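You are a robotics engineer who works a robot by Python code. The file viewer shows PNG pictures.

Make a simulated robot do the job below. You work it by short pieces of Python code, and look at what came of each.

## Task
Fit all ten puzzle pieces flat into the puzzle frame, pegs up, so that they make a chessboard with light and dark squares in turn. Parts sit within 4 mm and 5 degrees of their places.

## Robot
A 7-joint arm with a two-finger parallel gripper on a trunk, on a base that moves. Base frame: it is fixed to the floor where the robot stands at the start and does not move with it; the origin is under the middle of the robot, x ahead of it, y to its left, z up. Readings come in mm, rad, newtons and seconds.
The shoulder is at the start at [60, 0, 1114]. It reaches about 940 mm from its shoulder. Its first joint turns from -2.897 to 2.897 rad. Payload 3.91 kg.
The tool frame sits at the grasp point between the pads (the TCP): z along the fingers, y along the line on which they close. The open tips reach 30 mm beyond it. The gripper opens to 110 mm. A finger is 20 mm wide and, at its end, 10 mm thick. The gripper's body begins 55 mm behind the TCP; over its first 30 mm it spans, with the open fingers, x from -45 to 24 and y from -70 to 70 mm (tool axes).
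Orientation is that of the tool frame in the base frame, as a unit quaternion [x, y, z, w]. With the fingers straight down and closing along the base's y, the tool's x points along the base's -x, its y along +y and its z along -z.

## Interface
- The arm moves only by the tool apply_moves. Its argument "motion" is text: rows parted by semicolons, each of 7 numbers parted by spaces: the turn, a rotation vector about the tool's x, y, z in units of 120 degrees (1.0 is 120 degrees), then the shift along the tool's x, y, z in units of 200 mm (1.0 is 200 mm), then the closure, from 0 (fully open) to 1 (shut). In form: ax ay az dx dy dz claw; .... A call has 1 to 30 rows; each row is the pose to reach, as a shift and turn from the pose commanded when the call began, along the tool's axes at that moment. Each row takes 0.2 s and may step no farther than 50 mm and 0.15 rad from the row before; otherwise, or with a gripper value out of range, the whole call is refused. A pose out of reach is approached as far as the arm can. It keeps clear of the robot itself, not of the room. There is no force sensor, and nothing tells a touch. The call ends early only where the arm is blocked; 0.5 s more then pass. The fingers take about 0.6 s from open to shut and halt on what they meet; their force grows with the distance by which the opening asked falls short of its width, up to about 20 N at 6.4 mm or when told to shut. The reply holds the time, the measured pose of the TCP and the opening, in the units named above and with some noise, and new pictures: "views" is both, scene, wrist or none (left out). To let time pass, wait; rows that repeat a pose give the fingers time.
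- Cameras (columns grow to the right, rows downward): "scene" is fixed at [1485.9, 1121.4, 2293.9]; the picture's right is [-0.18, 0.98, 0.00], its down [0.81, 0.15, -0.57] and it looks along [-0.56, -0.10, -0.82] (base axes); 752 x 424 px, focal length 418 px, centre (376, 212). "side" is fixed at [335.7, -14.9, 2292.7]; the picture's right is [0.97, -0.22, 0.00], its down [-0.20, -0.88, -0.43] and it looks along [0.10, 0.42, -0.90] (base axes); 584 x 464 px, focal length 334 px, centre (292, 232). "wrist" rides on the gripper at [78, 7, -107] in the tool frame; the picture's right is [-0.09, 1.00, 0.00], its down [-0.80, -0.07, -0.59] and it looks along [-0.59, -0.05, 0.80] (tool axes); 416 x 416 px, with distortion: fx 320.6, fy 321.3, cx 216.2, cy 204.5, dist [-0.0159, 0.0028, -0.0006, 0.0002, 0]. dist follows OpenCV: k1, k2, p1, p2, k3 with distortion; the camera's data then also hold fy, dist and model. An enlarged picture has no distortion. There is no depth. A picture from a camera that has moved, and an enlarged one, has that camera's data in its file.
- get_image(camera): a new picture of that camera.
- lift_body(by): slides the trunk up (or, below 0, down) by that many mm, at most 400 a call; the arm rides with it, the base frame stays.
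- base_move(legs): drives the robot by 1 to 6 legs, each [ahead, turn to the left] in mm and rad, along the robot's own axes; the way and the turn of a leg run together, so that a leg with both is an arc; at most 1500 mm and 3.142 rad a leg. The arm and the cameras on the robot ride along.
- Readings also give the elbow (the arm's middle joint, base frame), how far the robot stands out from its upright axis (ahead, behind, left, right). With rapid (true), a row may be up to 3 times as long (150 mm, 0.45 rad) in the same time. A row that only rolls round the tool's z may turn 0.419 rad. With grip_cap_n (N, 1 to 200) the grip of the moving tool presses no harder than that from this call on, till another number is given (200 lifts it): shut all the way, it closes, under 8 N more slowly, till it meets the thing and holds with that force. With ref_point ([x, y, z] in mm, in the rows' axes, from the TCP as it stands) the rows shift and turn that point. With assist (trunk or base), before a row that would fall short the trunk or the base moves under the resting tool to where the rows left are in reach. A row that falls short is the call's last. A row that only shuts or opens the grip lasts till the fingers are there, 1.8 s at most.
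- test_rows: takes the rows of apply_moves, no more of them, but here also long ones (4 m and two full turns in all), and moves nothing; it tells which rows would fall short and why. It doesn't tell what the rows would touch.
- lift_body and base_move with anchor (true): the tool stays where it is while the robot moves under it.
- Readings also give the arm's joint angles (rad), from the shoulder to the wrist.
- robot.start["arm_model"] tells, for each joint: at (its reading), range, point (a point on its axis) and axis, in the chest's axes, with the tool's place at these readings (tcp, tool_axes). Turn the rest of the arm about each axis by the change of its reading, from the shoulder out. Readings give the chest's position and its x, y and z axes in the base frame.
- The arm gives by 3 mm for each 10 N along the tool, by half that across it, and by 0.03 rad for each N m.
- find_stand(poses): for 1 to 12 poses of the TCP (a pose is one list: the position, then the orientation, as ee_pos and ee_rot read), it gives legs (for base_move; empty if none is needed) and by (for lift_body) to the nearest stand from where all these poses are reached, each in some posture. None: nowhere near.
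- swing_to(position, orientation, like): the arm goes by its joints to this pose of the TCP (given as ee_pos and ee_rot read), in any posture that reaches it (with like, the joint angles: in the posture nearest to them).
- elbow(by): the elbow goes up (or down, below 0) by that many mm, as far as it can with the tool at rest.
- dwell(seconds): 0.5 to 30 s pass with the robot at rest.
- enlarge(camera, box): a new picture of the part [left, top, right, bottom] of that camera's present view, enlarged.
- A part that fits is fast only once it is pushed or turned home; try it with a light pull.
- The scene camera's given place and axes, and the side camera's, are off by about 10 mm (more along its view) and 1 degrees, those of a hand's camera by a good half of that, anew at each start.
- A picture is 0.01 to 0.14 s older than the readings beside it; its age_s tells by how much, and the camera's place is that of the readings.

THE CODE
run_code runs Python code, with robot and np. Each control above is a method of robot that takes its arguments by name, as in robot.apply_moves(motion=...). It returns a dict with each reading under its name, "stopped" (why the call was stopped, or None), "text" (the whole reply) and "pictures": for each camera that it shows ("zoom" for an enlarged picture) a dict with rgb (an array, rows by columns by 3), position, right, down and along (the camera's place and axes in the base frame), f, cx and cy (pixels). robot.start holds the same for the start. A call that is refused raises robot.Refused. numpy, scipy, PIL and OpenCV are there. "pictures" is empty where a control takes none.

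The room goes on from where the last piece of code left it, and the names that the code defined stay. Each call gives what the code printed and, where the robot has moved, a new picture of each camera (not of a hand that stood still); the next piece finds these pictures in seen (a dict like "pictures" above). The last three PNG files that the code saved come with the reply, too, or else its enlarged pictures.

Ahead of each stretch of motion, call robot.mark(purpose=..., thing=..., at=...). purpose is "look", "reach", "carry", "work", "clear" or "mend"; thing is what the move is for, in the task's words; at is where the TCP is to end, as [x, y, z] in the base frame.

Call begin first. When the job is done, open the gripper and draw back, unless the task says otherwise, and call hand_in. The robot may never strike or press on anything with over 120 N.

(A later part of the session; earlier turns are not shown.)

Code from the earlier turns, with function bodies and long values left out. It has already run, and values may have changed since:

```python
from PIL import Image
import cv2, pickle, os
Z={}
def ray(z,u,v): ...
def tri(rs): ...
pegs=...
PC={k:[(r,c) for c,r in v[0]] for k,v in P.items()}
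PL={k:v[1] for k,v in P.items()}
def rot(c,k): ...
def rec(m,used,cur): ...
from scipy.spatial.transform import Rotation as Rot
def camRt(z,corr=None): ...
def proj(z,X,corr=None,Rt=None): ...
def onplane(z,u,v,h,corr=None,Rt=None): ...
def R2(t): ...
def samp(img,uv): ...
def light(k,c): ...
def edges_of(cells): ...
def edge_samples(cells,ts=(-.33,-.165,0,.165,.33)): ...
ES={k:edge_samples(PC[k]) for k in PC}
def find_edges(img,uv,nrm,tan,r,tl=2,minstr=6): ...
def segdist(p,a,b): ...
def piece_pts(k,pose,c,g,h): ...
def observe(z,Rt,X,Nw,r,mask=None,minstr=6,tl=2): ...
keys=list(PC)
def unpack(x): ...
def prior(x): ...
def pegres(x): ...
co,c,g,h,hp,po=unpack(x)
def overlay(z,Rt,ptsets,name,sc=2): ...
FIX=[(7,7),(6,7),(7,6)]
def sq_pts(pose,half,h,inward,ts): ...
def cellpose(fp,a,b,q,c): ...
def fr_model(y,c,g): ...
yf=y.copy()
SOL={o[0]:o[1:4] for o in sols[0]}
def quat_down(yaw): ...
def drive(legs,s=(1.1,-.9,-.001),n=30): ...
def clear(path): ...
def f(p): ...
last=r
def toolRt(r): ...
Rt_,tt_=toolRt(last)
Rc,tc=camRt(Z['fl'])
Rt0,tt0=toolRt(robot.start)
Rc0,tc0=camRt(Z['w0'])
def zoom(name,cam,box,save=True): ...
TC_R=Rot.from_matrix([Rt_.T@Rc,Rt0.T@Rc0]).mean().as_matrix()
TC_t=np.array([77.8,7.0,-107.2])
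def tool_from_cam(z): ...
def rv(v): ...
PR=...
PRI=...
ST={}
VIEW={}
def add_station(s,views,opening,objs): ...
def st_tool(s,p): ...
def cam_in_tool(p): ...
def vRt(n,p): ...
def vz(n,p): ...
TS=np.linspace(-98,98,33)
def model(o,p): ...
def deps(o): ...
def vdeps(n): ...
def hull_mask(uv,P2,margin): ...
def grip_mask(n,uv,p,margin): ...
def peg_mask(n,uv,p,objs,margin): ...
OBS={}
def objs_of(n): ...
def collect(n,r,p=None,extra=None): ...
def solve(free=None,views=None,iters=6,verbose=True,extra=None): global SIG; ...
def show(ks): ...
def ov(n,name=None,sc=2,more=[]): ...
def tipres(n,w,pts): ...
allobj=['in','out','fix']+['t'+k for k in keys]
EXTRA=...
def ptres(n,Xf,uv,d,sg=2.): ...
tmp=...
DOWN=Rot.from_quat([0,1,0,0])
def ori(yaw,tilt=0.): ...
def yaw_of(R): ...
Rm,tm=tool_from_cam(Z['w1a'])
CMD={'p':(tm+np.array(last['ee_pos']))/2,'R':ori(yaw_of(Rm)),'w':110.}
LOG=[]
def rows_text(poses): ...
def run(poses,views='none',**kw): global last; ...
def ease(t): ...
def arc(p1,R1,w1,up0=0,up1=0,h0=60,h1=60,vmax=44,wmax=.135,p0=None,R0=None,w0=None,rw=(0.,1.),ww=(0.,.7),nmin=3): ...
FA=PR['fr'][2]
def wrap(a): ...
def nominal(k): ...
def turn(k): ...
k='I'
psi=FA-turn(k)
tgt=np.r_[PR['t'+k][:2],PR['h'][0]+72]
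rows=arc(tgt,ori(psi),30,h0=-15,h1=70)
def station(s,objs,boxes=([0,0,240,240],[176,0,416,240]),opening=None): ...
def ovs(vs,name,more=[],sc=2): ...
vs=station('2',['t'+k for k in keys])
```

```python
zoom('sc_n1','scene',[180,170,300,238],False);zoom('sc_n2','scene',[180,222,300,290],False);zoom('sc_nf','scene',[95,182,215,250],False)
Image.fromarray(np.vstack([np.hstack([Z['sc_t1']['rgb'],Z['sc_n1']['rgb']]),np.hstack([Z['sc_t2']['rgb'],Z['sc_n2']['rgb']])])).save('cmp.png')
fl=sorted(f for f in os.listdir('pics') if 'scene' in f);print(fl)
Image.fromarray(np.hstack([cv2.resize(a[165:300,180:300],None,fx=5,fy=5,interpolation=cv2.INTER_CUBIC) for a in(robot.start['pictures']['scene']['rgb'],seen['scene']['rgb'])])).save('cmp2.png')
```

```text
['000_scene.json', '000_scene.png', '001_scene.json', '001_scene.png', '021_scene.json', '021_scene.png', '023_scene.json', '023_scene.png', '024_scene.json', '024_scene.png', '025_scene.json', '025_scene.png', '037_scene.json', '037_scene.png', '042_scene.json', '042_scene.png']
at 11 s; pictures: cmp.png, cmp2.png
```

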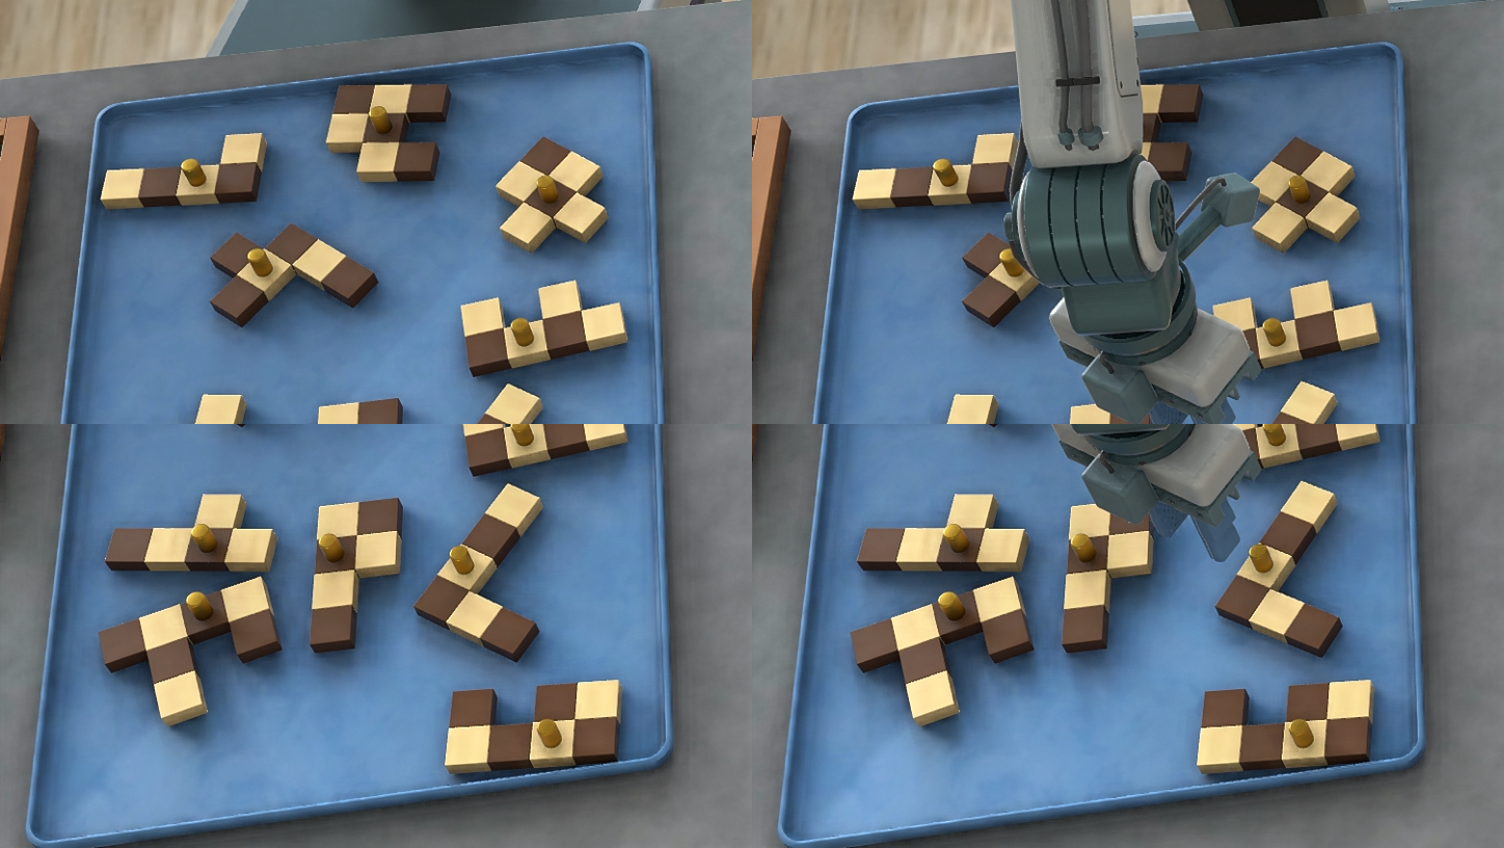

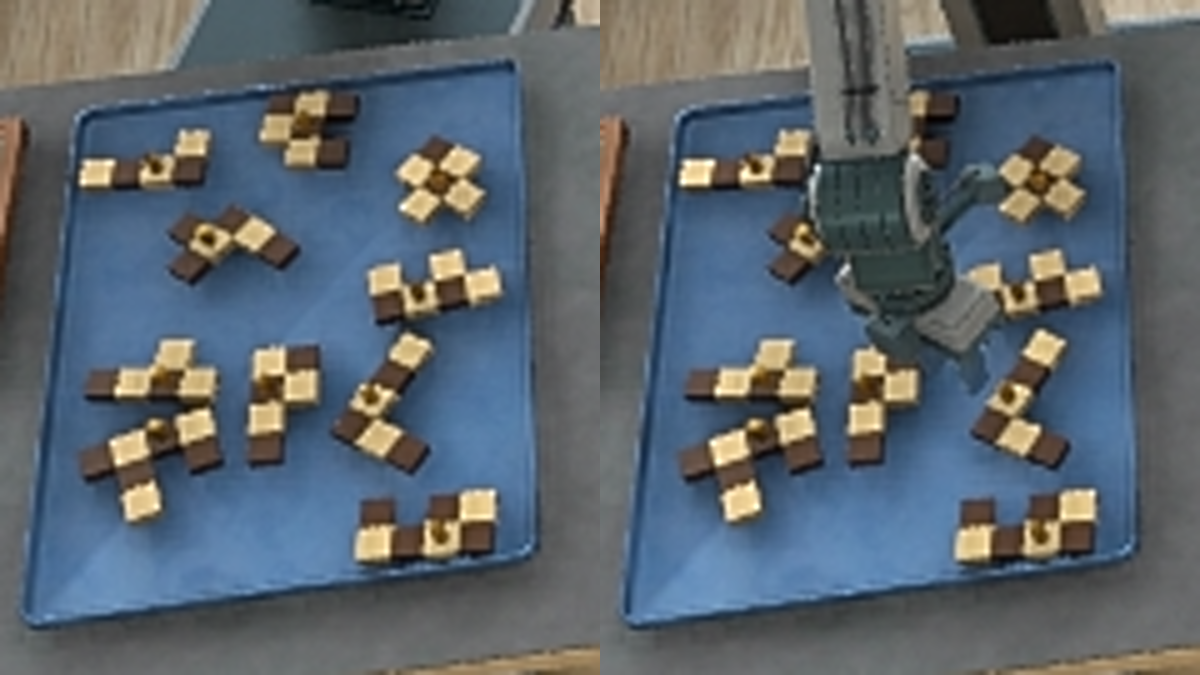

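```python
CUR={k:'t'+k for k in keys}
def fuse(s,r):
    R,t=ST[s]['tool'];Re,te=toolRt(r)
    Rc_,tc_=camRt(Z[ST[s]['views'][0]])
    Rm=Rot.from_matrix([R,Re]).mean().as_matrix();ST[s]['tool']=(Rm,(tc_-Rm@TC_t+te)/2);ST[s]['raw']=(R,t,Re,te)
    PRI['s'+s]=(np.zeros(6),np.array([.0015]*3+[.3]*3))
fuse('2',last)
p=onplane(vz('w2_1',PR),(1112-832)/2,367/2,PR['h'][0]+16.6,Rt=vRt('w2_1',PR));print(p,p[:2]-PR['tI'][:2])
PR['tI2']=np.r_[p[:2],PR['tI'][2]+np.radians(3)];CUR['I']='tI2';ST['2']['objs']=list(CUR.values())
VIEW['sc_n2']='sc'
_objs_of=objs_of
OBJV={}
def objs_of(n): return OBJV[n] if n in OBJV else _objs_of(n)
OBJV['sc_n2']=[CUR[k] for k in 'FGIJ']
for r_ in(10,5,3):
    for n in vs: collect(n,r_)
    collect('sc_n2',min(r_,5))
    solve(iters=3)
show(['he','fs','pad','c','g','h','ph','fr','wi','wo','hr','hf','fo','s0','s1','s2','tI','tI2'])
ovs(vs,'o2')
zoom('w2p','wrist',[215,70,295,150]);zoom('w2f','wrist',[150,120,270,240])
```

```text
[753.12890524 503.12803437 850.52524242] [-7.90368438 30.93897142]
{'sc_t1': (292, 0.24), 'sc_t2': (295, 0.29), 'sc_f': (142, 0.14), 'sd_t1': (380, 0.16), 'sd_t2': (376, 0.17), 'sd_f': (124, 0.14), 'w1a': (72, 0.19), 'w1b': (198, 0.34), 'w0f': (45, 0.09), 'w2_0': (29, 0.14), 'w2_1': (55, 0.29), 'sc_n2': (217, 0.33), 'x': (48, 0.39), 'pri': (42, 0.29)}
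{'sc_t1': (292, 0.24), 'sc_t2': (295, 0.3), 'sc_f': (142, 0.14), 'sd_t1': (380, 0.16), 'sd_t2': (376, 0.17), 'sd_f': (124, 0.14), 'w1a': (72, 0.19), 'w1b': (198, 0.33), 'w0f': (45, 0.1), 'w2_0': (36, 0.15), 'w2_1': (64, 0.29), 'sc_n2': (217, 0.34), 'x': (48, 0.39), 'pri': (42, 0.33)}
{'sc_t1': (292, 0.24), 'sc_t2': (295, 0.29), 'sc_f': (142, 0.14), 'sd_t1': (380, 0.17), 'sd_t2': (376, 0.17), 'sd_f': (124, 0.14), 'w1a': (72, 0.19), 'w1b': (198, 0.34), 'w0f': (45, 0.1), 'w2_0': (41, 0.16), 'w2_1': (68, 0.29), 'sc_n2': (222, 0.34), 'x': (48, 0.4), 'pri': (42, 0.32)}
he [-3.0000e-04 -2.9000e-03  2.8000e-03  3.4110e+00  4.5889e+00 -4.2523e+00] +- [1.9000e-03 1.4000e-03 1.1000e-03 2.7020e-01 4.8870e-01 1.3467e+00]
fs [0.0004] +- [0.0019]
pad [-0.4148 -0.202   0.0752] +- [0.1197 0.4156 0.5945]
c [26.] +- [0.0354]
g [0.31] +- [0.0378]
h [832.81] +- [1.2523]
ph [16.6098] +- [0.4636]
fr [ 6.997697e+02 -4.770200e+00  3.150000e-01] +- [0.7491 0.5218 0.0014]
wi [104.14] +- [0.2768]
wo [120.42] +- [0.2225]
hr [836.79] +- [1.312]
hf [839.] +- [1.2597]
fo [ 0.04 -0.1 ] +- [0.1927 0.2033]
s0 [ 0.0008  0.      0.0003 -0.0389 -0.1014  0.0807] +- [0.0011 0.0011 0.0011 0.2877 0.2884 0.2856]
s1 [-0.0004  0.0004 -0.001   0.1285  0.2614 -0.0423] +- [0.001  0.001  0.0009 0.2667 0.2626 0.2634]
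s2 [-1.00e-04 -6.00e-04  1.00e-04 -1.63e-01 -5.76e-02 -4.38e-02] +- [0.0012 0.0014 0.001  0.284  0.289  0.2701]
tI [760.3283 473.285    6.0088] +- [0.6258 0.3744 0.0026]
tI2 [753.5045 502.8486   6.0588] +- [0.6222 0.3656 0.0023]
at 11 s; pictures: o2.png, w2p.png, w2f.png
```

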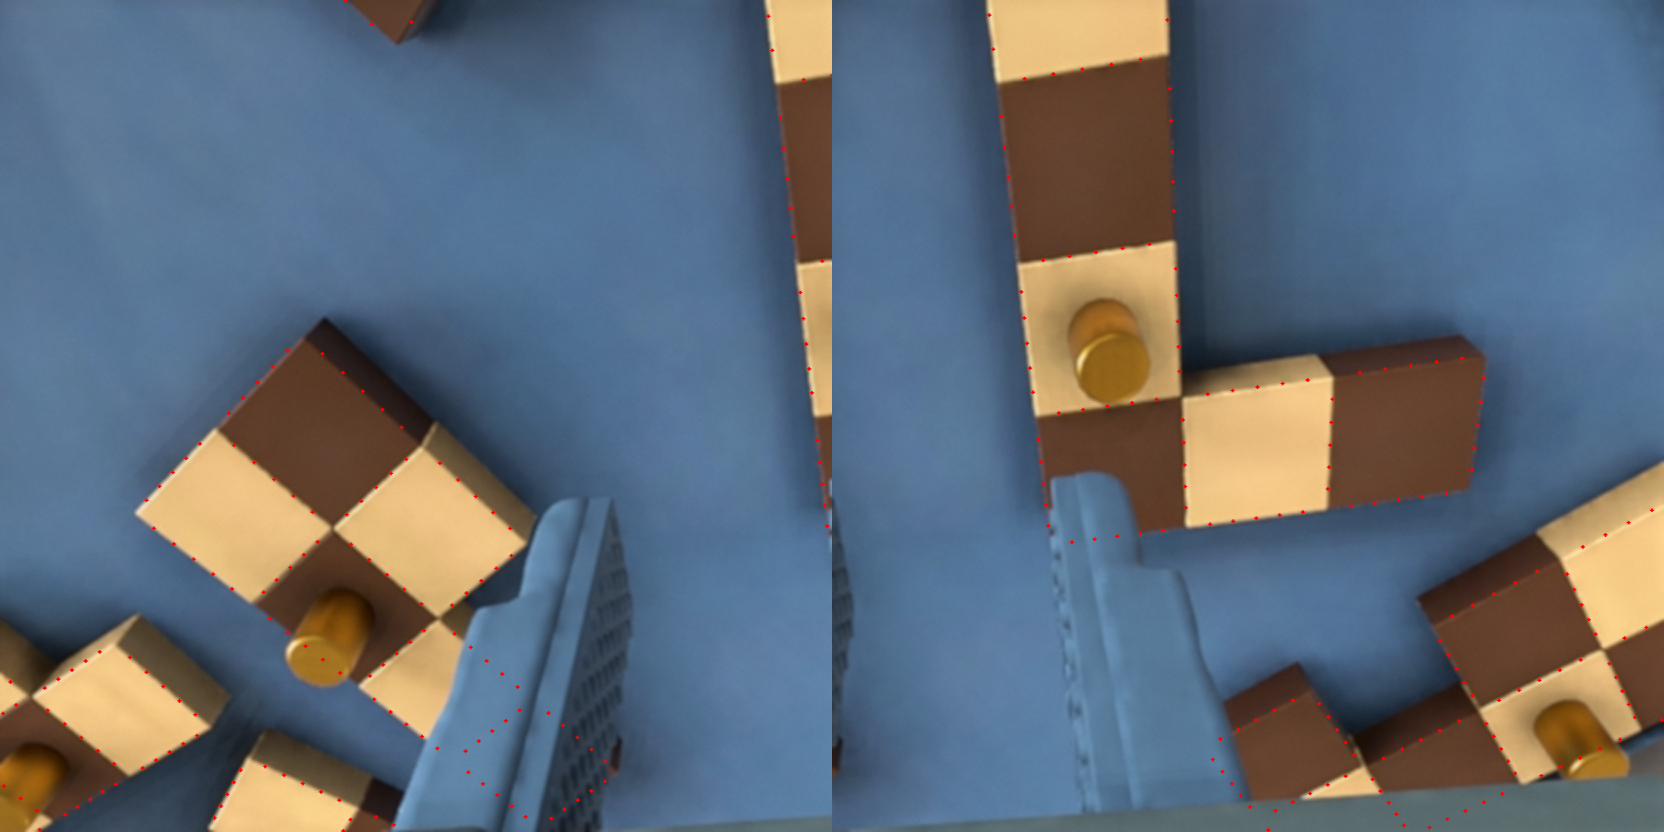

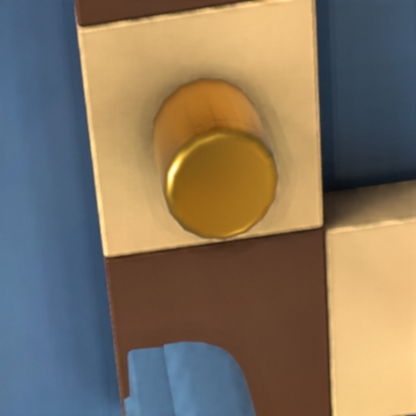

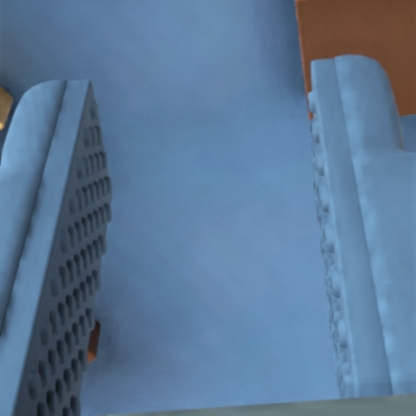

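```python
VIEW['w2f']='2'
EXTRA.append(tipres('w2f',29.9,[(1,-1,90.5,80),(1,1,310.5,60)]))
solve(iters=2,verbose=False);show(['he','pad','h','tI2'])
def turn(k): return wrap(nominal(k)[2]-PR[CUR[k]][2])
k='I';psi=FA-turn(k)
OFF=np.array([-0.4,0.7,0.2])  # measured minus commanded
tgt=np.r_[PR[CUR[k]][:2],PR['h'][0]+33.5]
robot.mark(purpose="reach",thing="puzzle piece (large L)",at=[*map(float,tgt)])
rows=arc(tgt-OFF,ori(psi),30,up1=20,h0=0,h1=14);print(len(rows))
r=run(rows)
vs=station('3',list(CUR.values()));fuse('3',last)
for r_ in(6,3):
    for n in vs: collect(n,r_)
    solve(iters=2,verbose=False)
show(['he','pad','c','g','h','s3','tI2'])
R,t=st_tool('3',PR);print('peg in tool',R.T@(np.r_[PR[CUR[k]][:2],PR['h'][0]]-t))
ovs(vs,'o3')
```

```text
he [-7.0000e-04 -3.1000e-03  2.8000e-03  3.5023e+00  4.8331e+00 -6.5189e+00] +- [0.0018 0.0014 0.001  0.2568 0.4758 0.8583]
pad [-0.2912  0.6135  0.1111] +- [0.0961 0.1883 0.5943]
h [834.69] +- [0.9043]
tI2 [752.5635 503.2065   6.0589] +- [0.4429 0.3291 0.0023]
5
t 12.3 stopped None pos [751.7, 503.5, 867.4] err [-1.3  1.  -0.6] [ 0.004  -0.0005 -0.0018] grip 29.8 q [-0.304, 1.012, -0.208, 1.33, 0.246, 0.822, 0.559] trunk [-559.0, 51.0]
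station 3 tool-cmd [-1.83  0.28  0.93] [ 0.0026  0.0016 -0.0013]
he [ 9.0000e-04 -2.4000e-03  2.6000e-03  3.3894e+00  5.0964e+00 -6.2846e+00] +- [0.0016 0.0013 0.001  0.2402 0.4562 0.8435]
pad [-0.3019  0.5996  0.116 ] +- [0.0958 0.188  0.5943]
c [26.] +- [0.0317]
g [0.32] +- [0.0359]
h [834.77] +- [0.8639]
s3 [-5.000e-04 -3.000e-04 -8.000e-04 -5.768e-01  1.982e-01  3.300e-02] +- [0.0013 0.0014 0.001  0.2259 0.2225 0.2314]
tI2 [751.8338 503.1605   6.0605] +- [0.3699 0.2462 0.0018]
peg in tool [ 0.18802949 -0.24565735 33.38410006]
at 12 s; pictures: scene, wrist, side, o3.png
```

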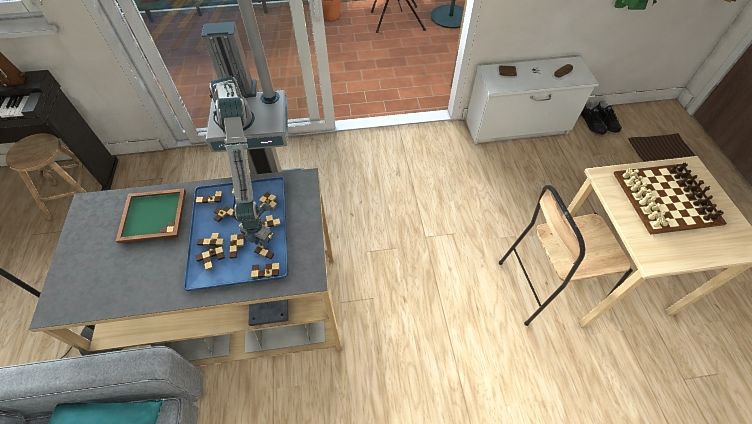

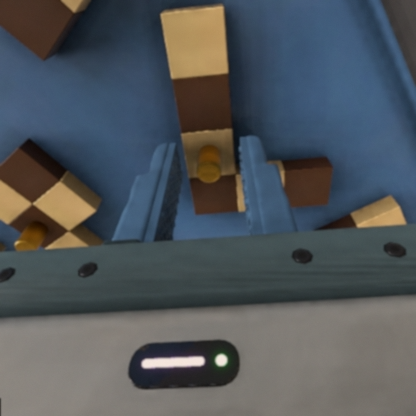

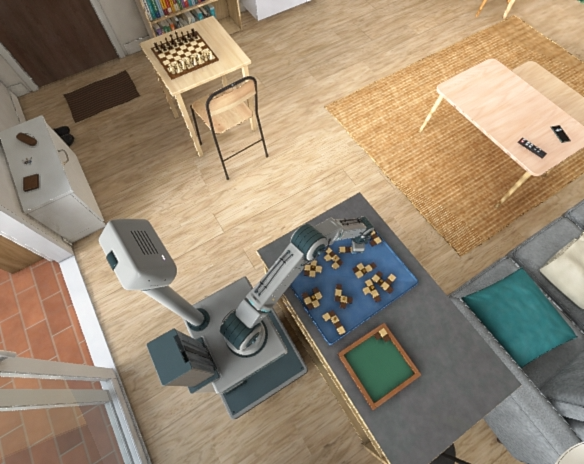

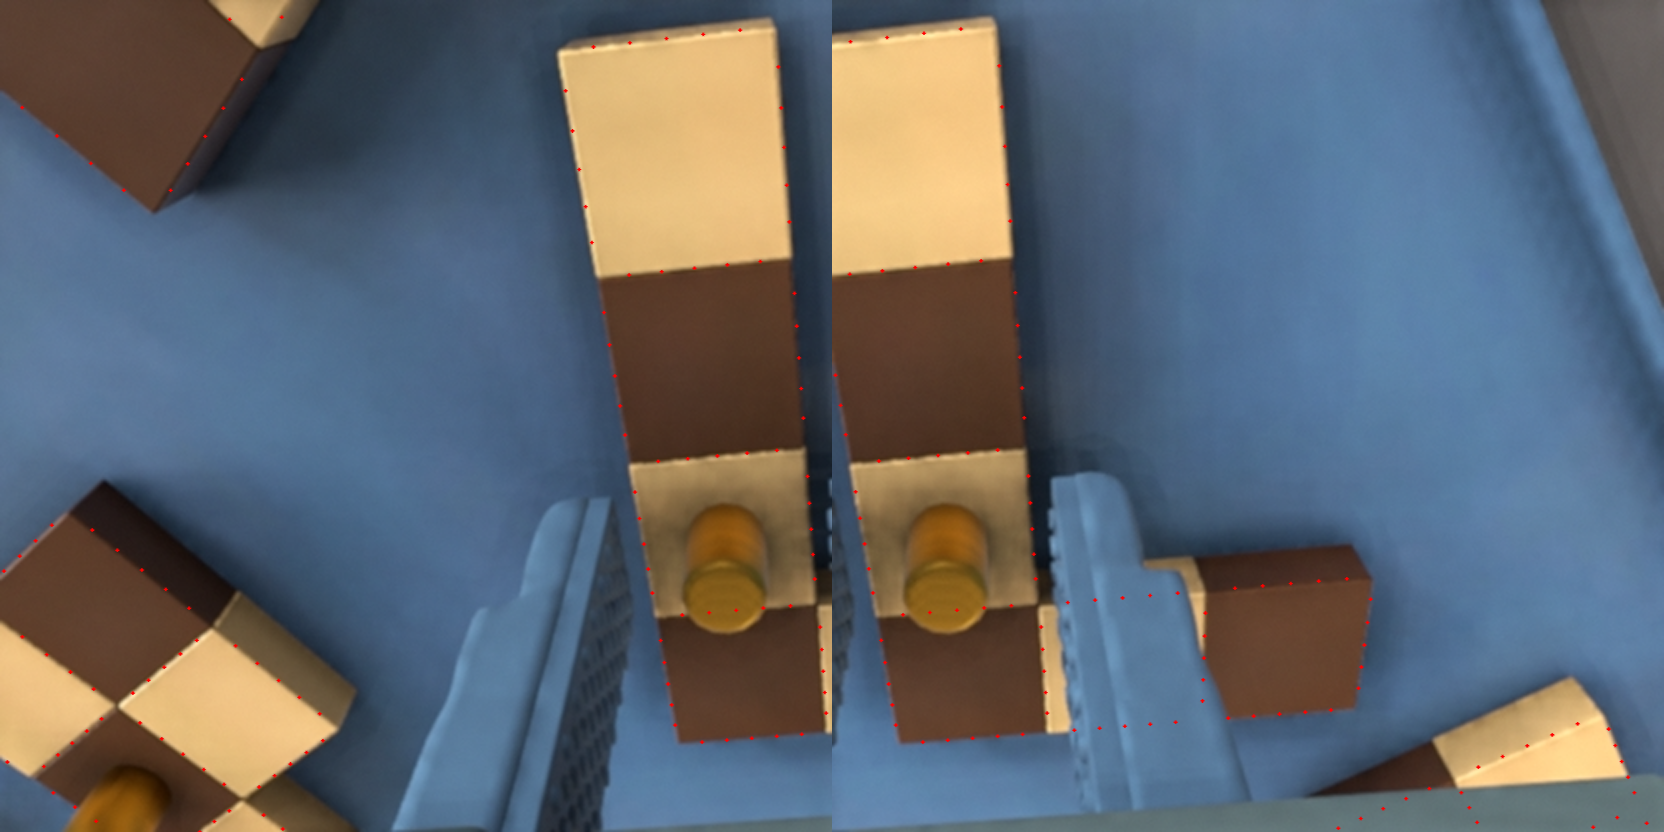

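```python
for s in ST: PRI['s'+s]=(np.zeros(6),np.array([.0015]*3+[.4]*3))
def fuse(s,r):
    R,t=ST[s]['tool'];Re,te=toolRt(r)
    Rc_,tc_=camRt(Z[ST[s]['views'][0]])
    Rm=Rot.from_matrix([R,Re]).mean().as_matrix();ST[s]['tool']=(Rm,(tc_-Rm@TC_t+te)/2);ST[s]['raw']=(R,t,Re,te);ST[s]['cmd']=dict(CMD)
    PRI['s'+s]=(np.zeros(6),np.array([.0015]*3+[.4]*3))
solve(iters=2,verbose=False);show(['fr','hr','hf','h'])
robot.mark(purpose="reach",thing="puzzle piece (large L)",at=[*map(float,CMD['p'])])
r=run([(CMD['p'],CMD['R'],0)])
t_=nominal('I');tgt=np.r_[t_[:2],PR['hf'][0]+33.4+12+5]
robot.mark(purpose="carry",thing="puzzle piece (large L)",at=[*map(float,t_[:2]),float(PR['hf'][0]+33.4)])
rows=arc(tgt-OFF,ori(yaw_of(CMD['R'])+turn('I')),0,up0=32,up1=15,h0=50,h1=50);print(len(rows))
tr=robot.test_rows(motion=rows_text(rows))['text'];print(tr)
if 10<r['grip_width']+3<18 and tr.startswith('every'): r=run(rows)
```

```text
fr [ 6.982083e+02 -4.655500e+00  3.154000e-01] +- [0.6264 0.5472 0.0014]
hr [838.88] +- [0.967]
hf [841.08] +- [0.9106]
h [834.89] +- [0.8901]
t 12.9 stopped None pos [752.1, 503.2, 867.9] err [-0.9  0.7 -0.1] [ 0.002  -0.0002 -0.0018] grip 10.7 q [-0.304, 1.012, -0.208, 1.33, 0.246, 0.824, 0.559] trunk [-559.0, 51.0]
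19
every row is in reach
t 17.2 stopped None pos [786.7, -69.3, 892.4] err [-2.   2.4  1.1] [ 0.0026 -0.0036 -0.0042] grip 10.7 q [0.717, 1.026, -0.077, 1.194, 0.087, 0.922, -0.81] trunk [-559.0, 51.0]
at 17 s; pictures: scene, wrist, side
```

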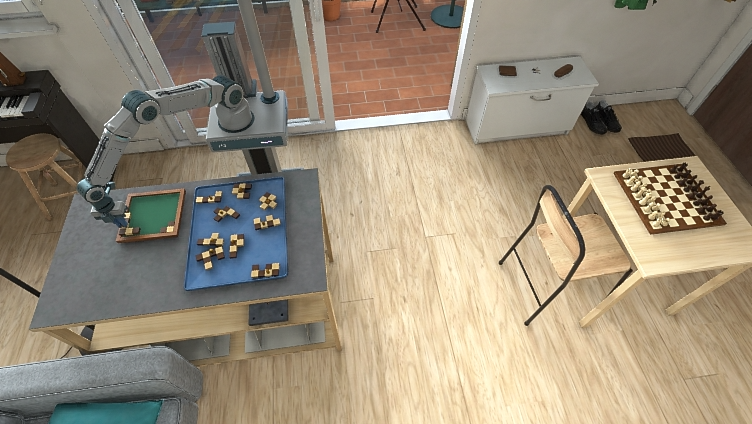

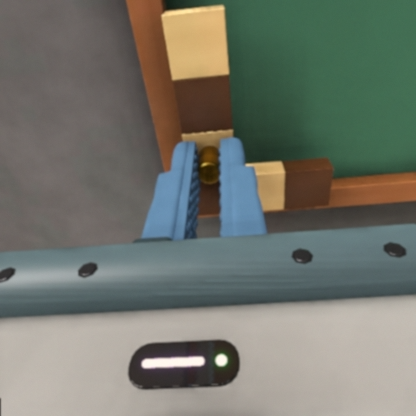

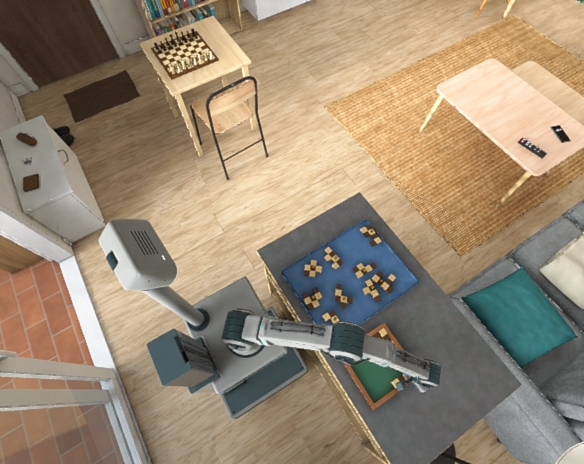

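```python
PR['hb']=np.array([PR['hf'][0]-12]);PR['pr']=np.array([0.])
def held_R(q): return rv([q[4],q[5],0])@rv([0,0,q[2]])
def held_pts(k,q,c,g,dz=0):
    L,N,O=ES[k];R=held_R(q);l=np.c_[L*c-N*g*O[:,None],np.full(len(L),dz)]
    return l@R.T+[q[0],q[1],q[3]],np.c_[N,np.zeros(len(N))]@R.T
_model=model;_deps=deps
def model(o,p):
    if o[0]=='h': return held_pts(o[1],p[o],p['c'][0],p['g'][0])
    if o[0]=='b': return held_pts(o[1],p['h'+o[1:]],p['c'][0],p['g'][0],-p['th'][0])
    if o=='Floor': return sq_pts(p['fr'],p['wi'][0],p['hb'][0],True,TS)[:2]
    return _model(o,p)
def deps(o):
    if o[0]=='h':return[o,'c','g']
    if o[0]=='b':return['h'+o[1:],'c','g','th']
    if o=='Floor':return['fr','wi','hb']
    return _deps(o)
def box_hits(C,X,q,cells,c,z0,z1,pad):
    """is the ray from camera C to X cut by the piece with pose q"""
    R=held_R(q);o=(C-[q[0],q[1],q[3]])@R;e=(X-[q[0],q[1],q[3]])@R;d=e-o;d=np.where(abs(d)<1e-9,1e-9,d);hit=np.zeros(len(X),bool)
    for a,b in cells:
        lo=np.array([(a-.5)*c-pad,(b-.5)*c-pad,z0]);hi=np.array([(a+.5)*c+pad,(b+.5)*c+pad,z1])
        t1=(lo-o)/d;t2=(hi-o)/d;tn=np.minimum(t1,t2).max(1);tf=np.maximum(t1,t2).min(1);hit|=(tn<tf)&(tn<1.0)&(tf>0)
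    return hit
def cells_of(k):
    q,a,b=SOL[k];return [(a+rot(c_,q)[0],b+rot(c_,q)[1]) for c_ in PC[k]]
def pose6(o,p):
    if o[0]=='h':return p[o]
    return np.r_[p[o],p['h'][0] if o[0]=='t' else p['hf'][0]+p['dh'][0],0,0]
def peg_mask(n,uv,p,objs,margin):
    z=vz(n,p);Rt=vRt(n,p);m=np.zeros(len(uv),bool)
    for o in objs:
        if o[0] in'tph':
            q=pose6(o,p);A=np.array([[*q[:2],q[3]],[*q[:2],q[3]+17.5]]);d=(A[1]-Rt[1])@Rt[0][:,2]
            if d<20: continue
            a,b=proj(z,A,Rt=Rt);m|=segdist(uv,a,b)<6.2*z['f']/d*1.15+margin
    return m
def collect(n,r,p=None):
    p=p or PR;z=vz(n,p);Rt=vRt(n,p);out=[];objs=objs_of(n);c=p['c'][0];C=Rt[1]
    occ=set(FIX)
    for o in objs:
        if o[0]=='p':occ|=set(cells_of(o[1]))
    for o in objs:
        X,Nw=model(o,p);dep=(X-C)@Rt[0][:,2]
        if dep.max()<20: continue
        uv=proj(z,X,Rt=Rt);H,W=z['rgb'].shape[:2]
        m=(dep>20)&(uv[:,0]>0)&(uv[:,0]<W)&(uv[:,1]>0)&(uv[:,1]<H)
        if not m.any(): continue
        vd=C-X;vd/=np.linalg.norm(vd,axis=1)[:,None];fc=np.sum(vd*Nw,1);facing=fc>-0.02
        pad=(r+2)*np.median(dep[m])/z['f']
        cellout=np.floor(((X+Nw*4)[:,:2]-p['fr'][:2])@R2(p['fr'][2])/c+4).astype(int)
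        isocc=np.array([tuple(q) in occ for q in cellout]);wall=((cellout<0)|(cellout>7)).any(1)
        if o[0] in'tph' or o=='fix':
            kk=o[1] if o!='fix' else '#';L,N,O=ES[kk];m&=(O==0)|~facing
            if o[0]=='p' or o=='fix':
                ci=np.round(L-N*.25).astype(int);lt=np.array([((a+b)%2==0)==(bool(PL[kk]) if kk!='#' else True) for a,b in ci])
                m&=(O==0)|lt|~(isocc|wall)
        elif o[0]=='b':
            m&=(ES[o[1]][2]==1)&(fc>.12)&~box_hits(C,X+Nw*(pad+.5),p['h'+o[1:]],PC[o[1]],c,-12,0,pad-.5)
        elif o=='Floor': m&=(fc>.12)&~isocc
        elif o=='in': m&=~facing&~isocc
        else: m&=~facing
        for o2 in objs:
            if o2[0]=='h' and o2[1:]!=o[1:]: m&=~box_hits(C,X,p[o2],PC[o2[1]],c,-12.5,.5,pad)
            if o2[0]=='p' and o in('Floor','in') or (o2[0]=='p' and o[0]=='b'): m&=~box_hits(C,X,pose6(o2,p),PC[o2[1]],c,-12.5,.5,pad)
        m&=~grip_mask(n,uv,p,r+3)&~peg_mask(n,uv,p,objs,r+2)
        idx,e,nr=observe(z,Rt,X,Nw,r,m,minstr=3,tl=3)
        if len(idx)>=2: out.append((o,idx,e,nr))
    OBS[n]=out
def ovs(vs,name,more=[],sc=2):
    ims=[]
    for n in vs:
        z=vz(n,PR);Rt=vRt(n,PR);im=cv2.resize(z['rgb'],None,fx=sc,fy=sc,interpolation=cv2.INTER_CUBIC).copy()
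        used={o:set(idx) for o,idx,e,nr in OBS.get(n,[])}
        for o in objs_of(n):
            X=model(o,PR)[0]
            if o[0]=='b' or o=='Floor':
                if o not in used: continue
            for i,(u,v) in enumerate(proj(z,X,Rt=Rt)):
                us=i in used.get(o,())
                if (o[0]=='b' or o=='Floor') and not us: continue
                if (X[i]-Rt[1])@Rt[0][:,2]>20 and abs(u)<5000 and abs(v)<5000: cv2.circle(im,(int(round(((u+.5)*sc-.5)*8)),int(round(((v+.5)*sc-.5)*8))),14 if us else 7,(255,0,0) if us else (0,255,255),-1,cv2.LINE_AA,3)
        ims.append(im)
    Image.fromarray(np.hstack(ims)).save(name+'.png')
def inhand(s,o):
    R,t=st_tool(s,PR);q=pose6(o,PR);return R.T@held_R(q),R.T@(np.array([q[0],q[1],q[3]])-t)
def add_held(s,k,ih):
    R,t=st_tool(s,PR);Rw=R@ih[0];pw=t+R@ih[1];yaw=np.arctan2(Rw[1,0],Rw[0,0]);tl=Rot.from_matrix(Rw@rv([0,0,-yaw])).as_rotvec()
    o='h'+k+s;PR[o]=np.array([pw[0],pw[1],yaw,pw[2],tl[0],tl[1]]);PRI[o]=(PR[o].copy(),np.array([3,3,.1,3,.03,.03]));ST[s]['objs']+=[o,'b'+o[1:]];return o
def in_frame(o):
    q=pose6(o,PR);t=nominal(o[1]);return np.r_[(q[:2]-t[:2])@R2(PR['fr'][2]),np.degrees(wrap(q[2]-t[2])),q[3]-PR['hf'][0],np.degrees(q[4:]@R2(PR['fr'][2]))]
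IH=inhand('3','tI2')
vs=station('4',['in','out','fix','Floor']);fuse('4',last);o=add_held('4','I',IH)
for r_ in(8,5,3):
    for n in vs: collect(n,r_)
    solve(iters=2,verbose=r_==3)
show(['he','c','g','th','fr','wi','wo','hr','hf','hb','s4',o]);print('du dv dyaw dz tilt',in_frame(o).round(2),inhand('4',o)[1])
ovs(vs,'o4')
```

```text
station 4 tool-cmd [-2.04  1.23  1.25] [ 0.0023 -0.0024 -0.0028]
{'sc_t1': (292, 0.24), 'sc_t2': (295, 0.29), 'sc_f': (142, 0.14), 'sd_t1': (380, 0.17), 'sd_t2': (376, 0.18), 'sd_f': (124, 0.14), 'w1a': (72, 0.25), 'w1b': (198, 0.33), 'w0f': (45, 0.15), 'w2_0': (41, 0.21), 'w2_1': (68, 0.3), 'sc_n2': (222, 0.37), 'w3_0': (59, 0.53), 'w3_1': (30, 0.33), 'w4_0': (33, 0.19), 'w4_1': (49, 0.12), 'x': (52, 0.43), 'pri': (61, 0.28)}
he [-1.0000e-04 -1.8000e-03  2.2000e-03  3.2924e+00  4.9400e+00 -6.5876e+00] +- [0.0016 0.0012 0.0009 0.2359 0.4497 0.8116]
c [25.99] +- [0.0296]
g [0.32] +- [0.0358]
th [11.2235] +- [0.4104]
fr [ 6.984487e+02 -4.228100e+00  3.161000e-01] +- [0.5125 0.3699 0.0012]
wi [104.06] +- [0.2468]
wo [120.41] +- [0.2283]
hr [839.07] +- [0.9269]
hf [841.34] +- [0.8626]
hb [830.06] +- [0.9677]
s4 [ 0.0004  0.0003 -0.0004  0.1933 -0.2003  0.1134] +- [0.0015 0.0015 0.0014 0.3534 0.3252 0.3665]
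hI4 [ 7.8673e+02 -7.0200e+01  3.1000e-01  8.5973e+02  0.0000e+00 -1.0000e-02] +- [0.562  0.3418 0.0046 1.1336 0.0094 0.0114]
du dv dyaw dz tilt [-1.58e+00  8.10e-01 -1.60e-01  1.84e+01  1.00e-02 -4.00e-01] [-2.99392540e-02 -1.21274046e-01  3.26398625e+01]
at 17 s; pictures: o4.png
```

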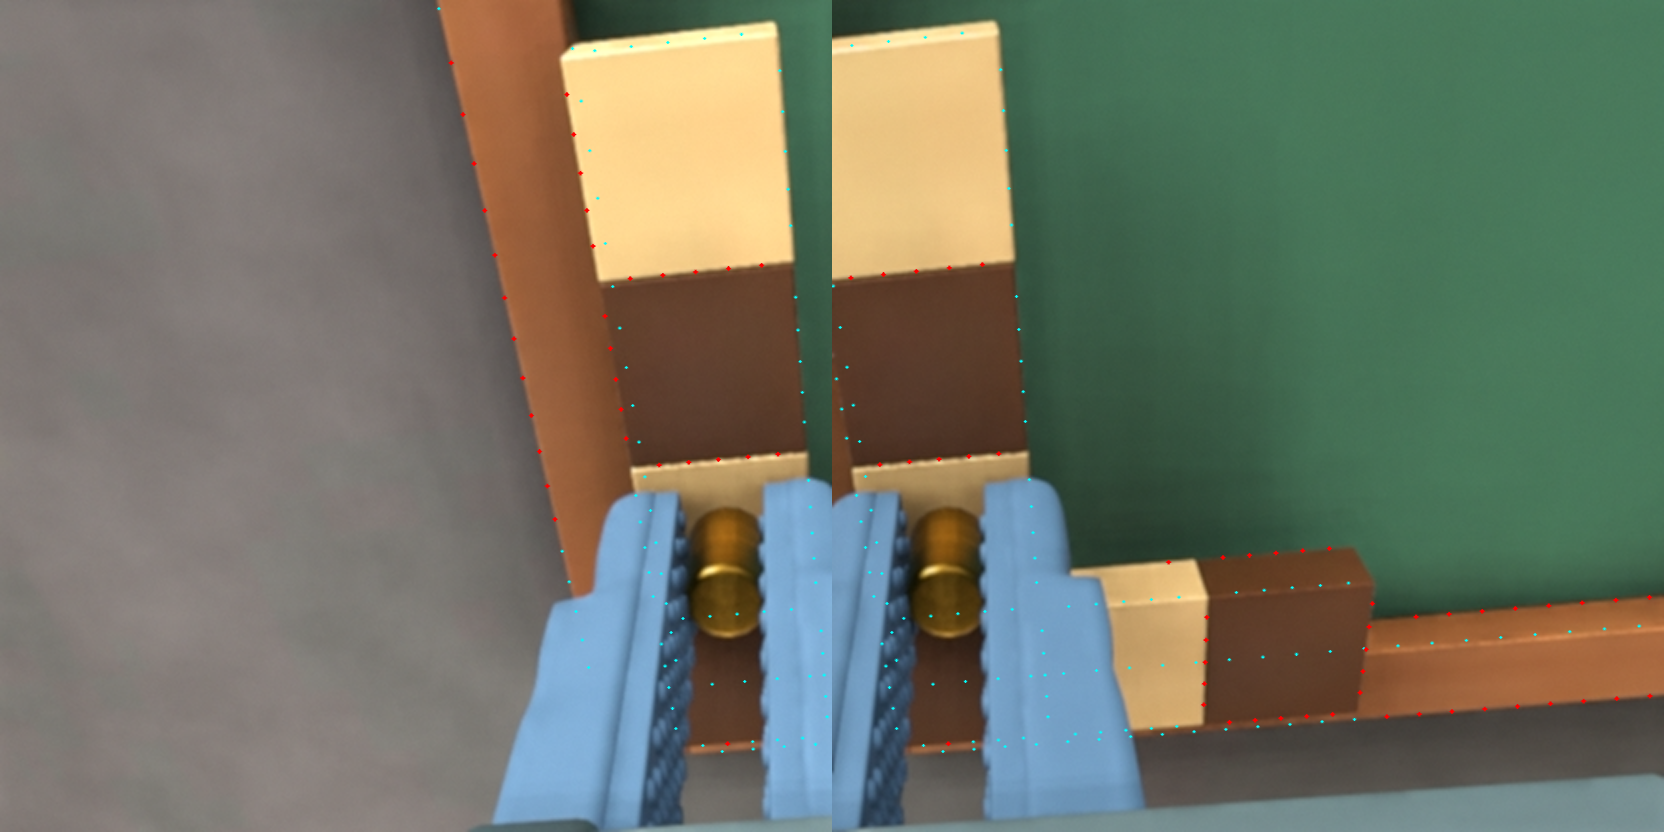

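```python
def collect(n,r,p=None):
    p=p or PR;z=vz(n,p);Rt=vRt(n,p);out=[];objs=objs_of(n);c=p['c'][0];C=Rt[1]
    occ=set(FIX)
    for o in objs:
        if o[0]=='p':occ|=set(cells_of(o[1]))
    for o in objs:
        X,Nw=model(o,p);dep=(X-C)@Rt[0][:,2]
        if dep.max()<20: continue
        uv=proj(z,X,Rt=Rt);H,W=z['rgb'].shape[:2]
        m=(dep>20)&(uv[:,0]>0)&(uv[:,0]<W)&(uv[:,1]>0)&(uv[:,1]<H)
        if not m.any(): continue
        vd=C-X;vd/=np.linalg.norm(vd,axis=1)[:,None];fc=np.sum(vd*Nw,1);facing=fc>0.0
        pad=(r+2)*np.median(dep[m])/z['f']
        cellout=np.floor(((X+Nw*4)[:,:2]-p['fr'][:2])@R2(p['fr'][2])/c+4).astype(int)
        isocc=np.array([tuple(q) in occ for q in cellout]);wall=((cellout<0)|(cellout>7)).any(1)
        if o[0] in'tph' or o=='fix':
            kk=o[1] if o!='fix' else '#';L,N,O=ES[kk];m&=(O==0)|~facing
            if o[0]=='p' or o=='fix':
                ci=np.round(L-N*.25).astype(int);lt=np.array([((a+b)%2==0)==(bool(PL[kk]) if kk!='#' else True) for a,b in ci])
                m&=(O==0)|lt|~(isocc|wall)
        elif o[0]=='b':
            q=p['h'+o[1:]];T=np.cross([0,0,1.],Nw)
            m&=(ES[o[1]][2]==1)&facing
            for sg in(-1,1): m&=~box_hits(C,X+Nw*.6+sg*T*1.5,q,PC[o[1]],c,-11,0,-.4)
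            m&=~box_hits(C,X+Nw*(pad+.6),q,PC[o[1]],c,-11,0,-.4)
        elif o=='Floor': m&=(fc>.12)&~isocc
        elif o=='in': m&=~facing&~isocc
        else: m&=~facing
        for o2 in objs:
            if o2[0]=='h' and o2[1:]!=o[1:]: m&=~box_hits(C,X,p[o2],PC[o2[1]],c,-12,.5,pad)
            if o2[0]=='p' and (o in('Floor','in') or o[0]=='b'): m&=~box_hits(C,X,pose6(o2,p),PC[o2[1]],c,-12,.5,pad)
        if o[0]=='b':
            zb=X[:,2].mean()
            if zb<p['hr'][0]+.5: m&=~(wall|isocc)
        m&=~grip_mask(n,uv,p,r+1)&~peg_mask(n,uv,p,objs,r+2)
        idx,e,nr=observe(z,Rt,X,Nw,r,m,minstr=3,tl=3)
        if len(idx)>=2: out.append((o,idx,e,nr))
    OBS[n]=out
def tie(s0,o0,s1,o1,sz=.25,st=.004):
    def ih(s,o,p):
        R,t=st_tool(s,p);q=pose6(o,p);return R.T@held_R(q),R.T@(np.array([q[0],q[1],q[3]])-t)
    def f(p):
        a=ih(s0,o0,p);b=ih(s1,o1,p);d=cv2.Rodrigues(b[0]@a[0].T)[0].ravel()
        return np.r_[d[:2]/st,(b[1][2]-a[1][2])/sz]
    EXTRA.append((['s'+s0,'s'+s1,o0,o1,'h'],f))
for n in vs: collect(n,3)
solve(iters=2,verbose=False);print('free',in_frame(o).round(2),inhand('4',o)[1].round(2),SIG[o].round(3))
tie('3','tI2','4',o)
solve(iters=2,verbose=False);print('tied',in_frame(o).round(2),inhand('4',o)[1].round(2),SIG[o].round(3))
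show(['c','g','th','fr','wi','wo','hr','hf','hb','fo'])
ovs(vs,'o4')
```

```text
free [-1.6   0.82 -0.2  18.47 -0.04 -0.34] [-0.   -0.1  32.57] [0.464 0.329 0.002 0.897 0.006 0.007]
tied [-1.52  0.83 -0.2  18.26 -0.03 -0.32] [-0.05 -0.09 32.73] [0.459 0.328 0.002 0.874 0.003 0.004]
c [25.99] +- [0.0291]
g [0.32] +- [0.0326]
th [11.1559] +- [0.3864]
fr [ 6.984239e+02 -4.231400e+00  3.161000e-01] +- [0.5113 0.3691 0.0012]
wi [104.06] +- [0.2466]
wo [120.41] +- [0.228]
hr [839.14] +- [0.9227]
hf [841.4] +- [0.8576]
hb [830.13] +- [0.9625]
fo [ 0.06 -0.14] +- [0.1892 0.1986]
at 17 s; pictures: o4.png
```

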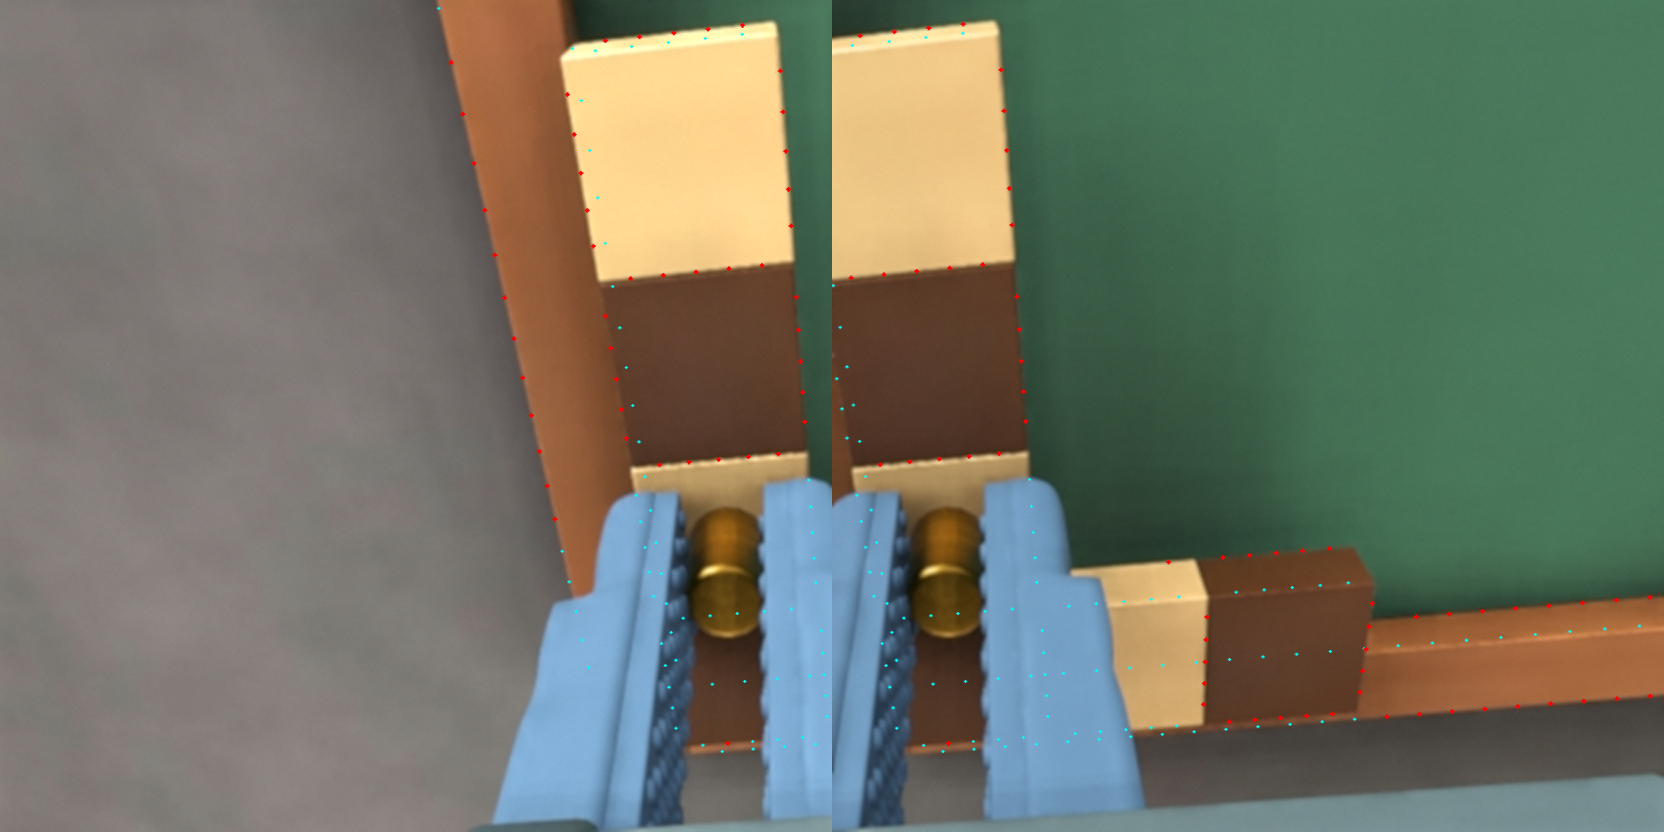

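```python
def shift(o,goal,dz,steps):
    """rows that take the held piece from its measured pose to goal (du,dv,dyaw deg); steps = [(share of the correction, height above the seat)]"""
    m=in_frame(o);d=R2(PR['fr'][2])@(np.array(goal[:2])-m[:2]);dy=np.radians(goal[2]-m[2]);out=[]
    for f,hh in steps:
        out.append((CMD['p']+np.r_[d*f,hh-m[3]],Rot.from_euler('z',dy*f)*CMD['R'],CMD['w']))
    return out
NS=[5]
def frame_objs(): return ['in','out','fix','Floor']+list(PLACED.values())
PLACED={}
def measure_held(k,prev,radii=(8,5,3),boxes=([0,0,240,240],[176,0,416,240]),free=None,name='om',sz=.25,st=.004):
    s=str(NS[0]);NS[0]+=1
    ih=inhand(*prev)
    vs=station(s,frame_objs(),boxes);fuse(s,last);o=add_held(s,k,ih);tie(prev[0],prev[1],s,o,sz,st)
    for r_ in radii:
        for n in vs: collect(n,r_)
        solve(free=['s'+s,o],views=vs,extra=EXTRA[-1:],iters=3,verbose=r_==radii[-1])
    print('local',in_frame(o).round(2))
    if free!='no':
        solve(free=free,iters=2,verbose=False)
    print('du dv dyaw dz tilt',in_frame(o).round(2),'in hand',inhand(s,o)[1].round(2),'s',PR['s'+s].round(4))
    R,t=st_tool(s,PR);print('true-cmd',(t-CMD['p']).round(2),(Rot.from_matrix(R)*CMD['R'].inv()).as_rotvec().round(4))
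    ovs(vs,name);return s,o
R_,t_=st_tool('4',PR);print((t_-CMD['p']).round(2),(Rot.from_matrix(R_)*CMD['R'].inv()).as_rotvec().round(4))
r=run(shift(o,(-.7,.7,0),0,[(1,15),(1,10),(1,5),(1,2.5)]))
H=measure_held('I',('4',o))
```

```text
[-2.07  1.55  1.11] [ 0.002  -0.0029 -0.0031]
t 18.5 stopped None pos [788.6, -70.8, 876.3] err [-0.9  0.8  0.8] [ 0.0003 -0.002   0.0026] grip 10.7 q [0.721, 1.058, -0.073, 1.183, 0.086, 0.902, -0.819] trunk [-559.0, 51.0]
station 5 tool-cmd [-2.    0.26  1.32] [ 0.0017 -0.0027  0.0033]
{'w5_0': (48, 0.21), 'w5_1': (68, 0.19), 'x': (3, 0.12), 'pri': (12, 0.08)}
local [-0.95 -0.22  0.15  2.12 -0.04 -0.22]
du dv dyaw dz tilt [-1.07 -0.21  0.13  2.25 -0.04 -0.27] in hand [-0.   -0.12 32.56] s [-0.000e+00  3.000e-04  1.000e-04  2.471e-01  2.211e-01  2.851e-01]
true-cmd [-1.76  0.61  0.74] [ 0.001  -0.0021  0.0029]
at 19 s; pictures: scene, wrist, side, om.png
```

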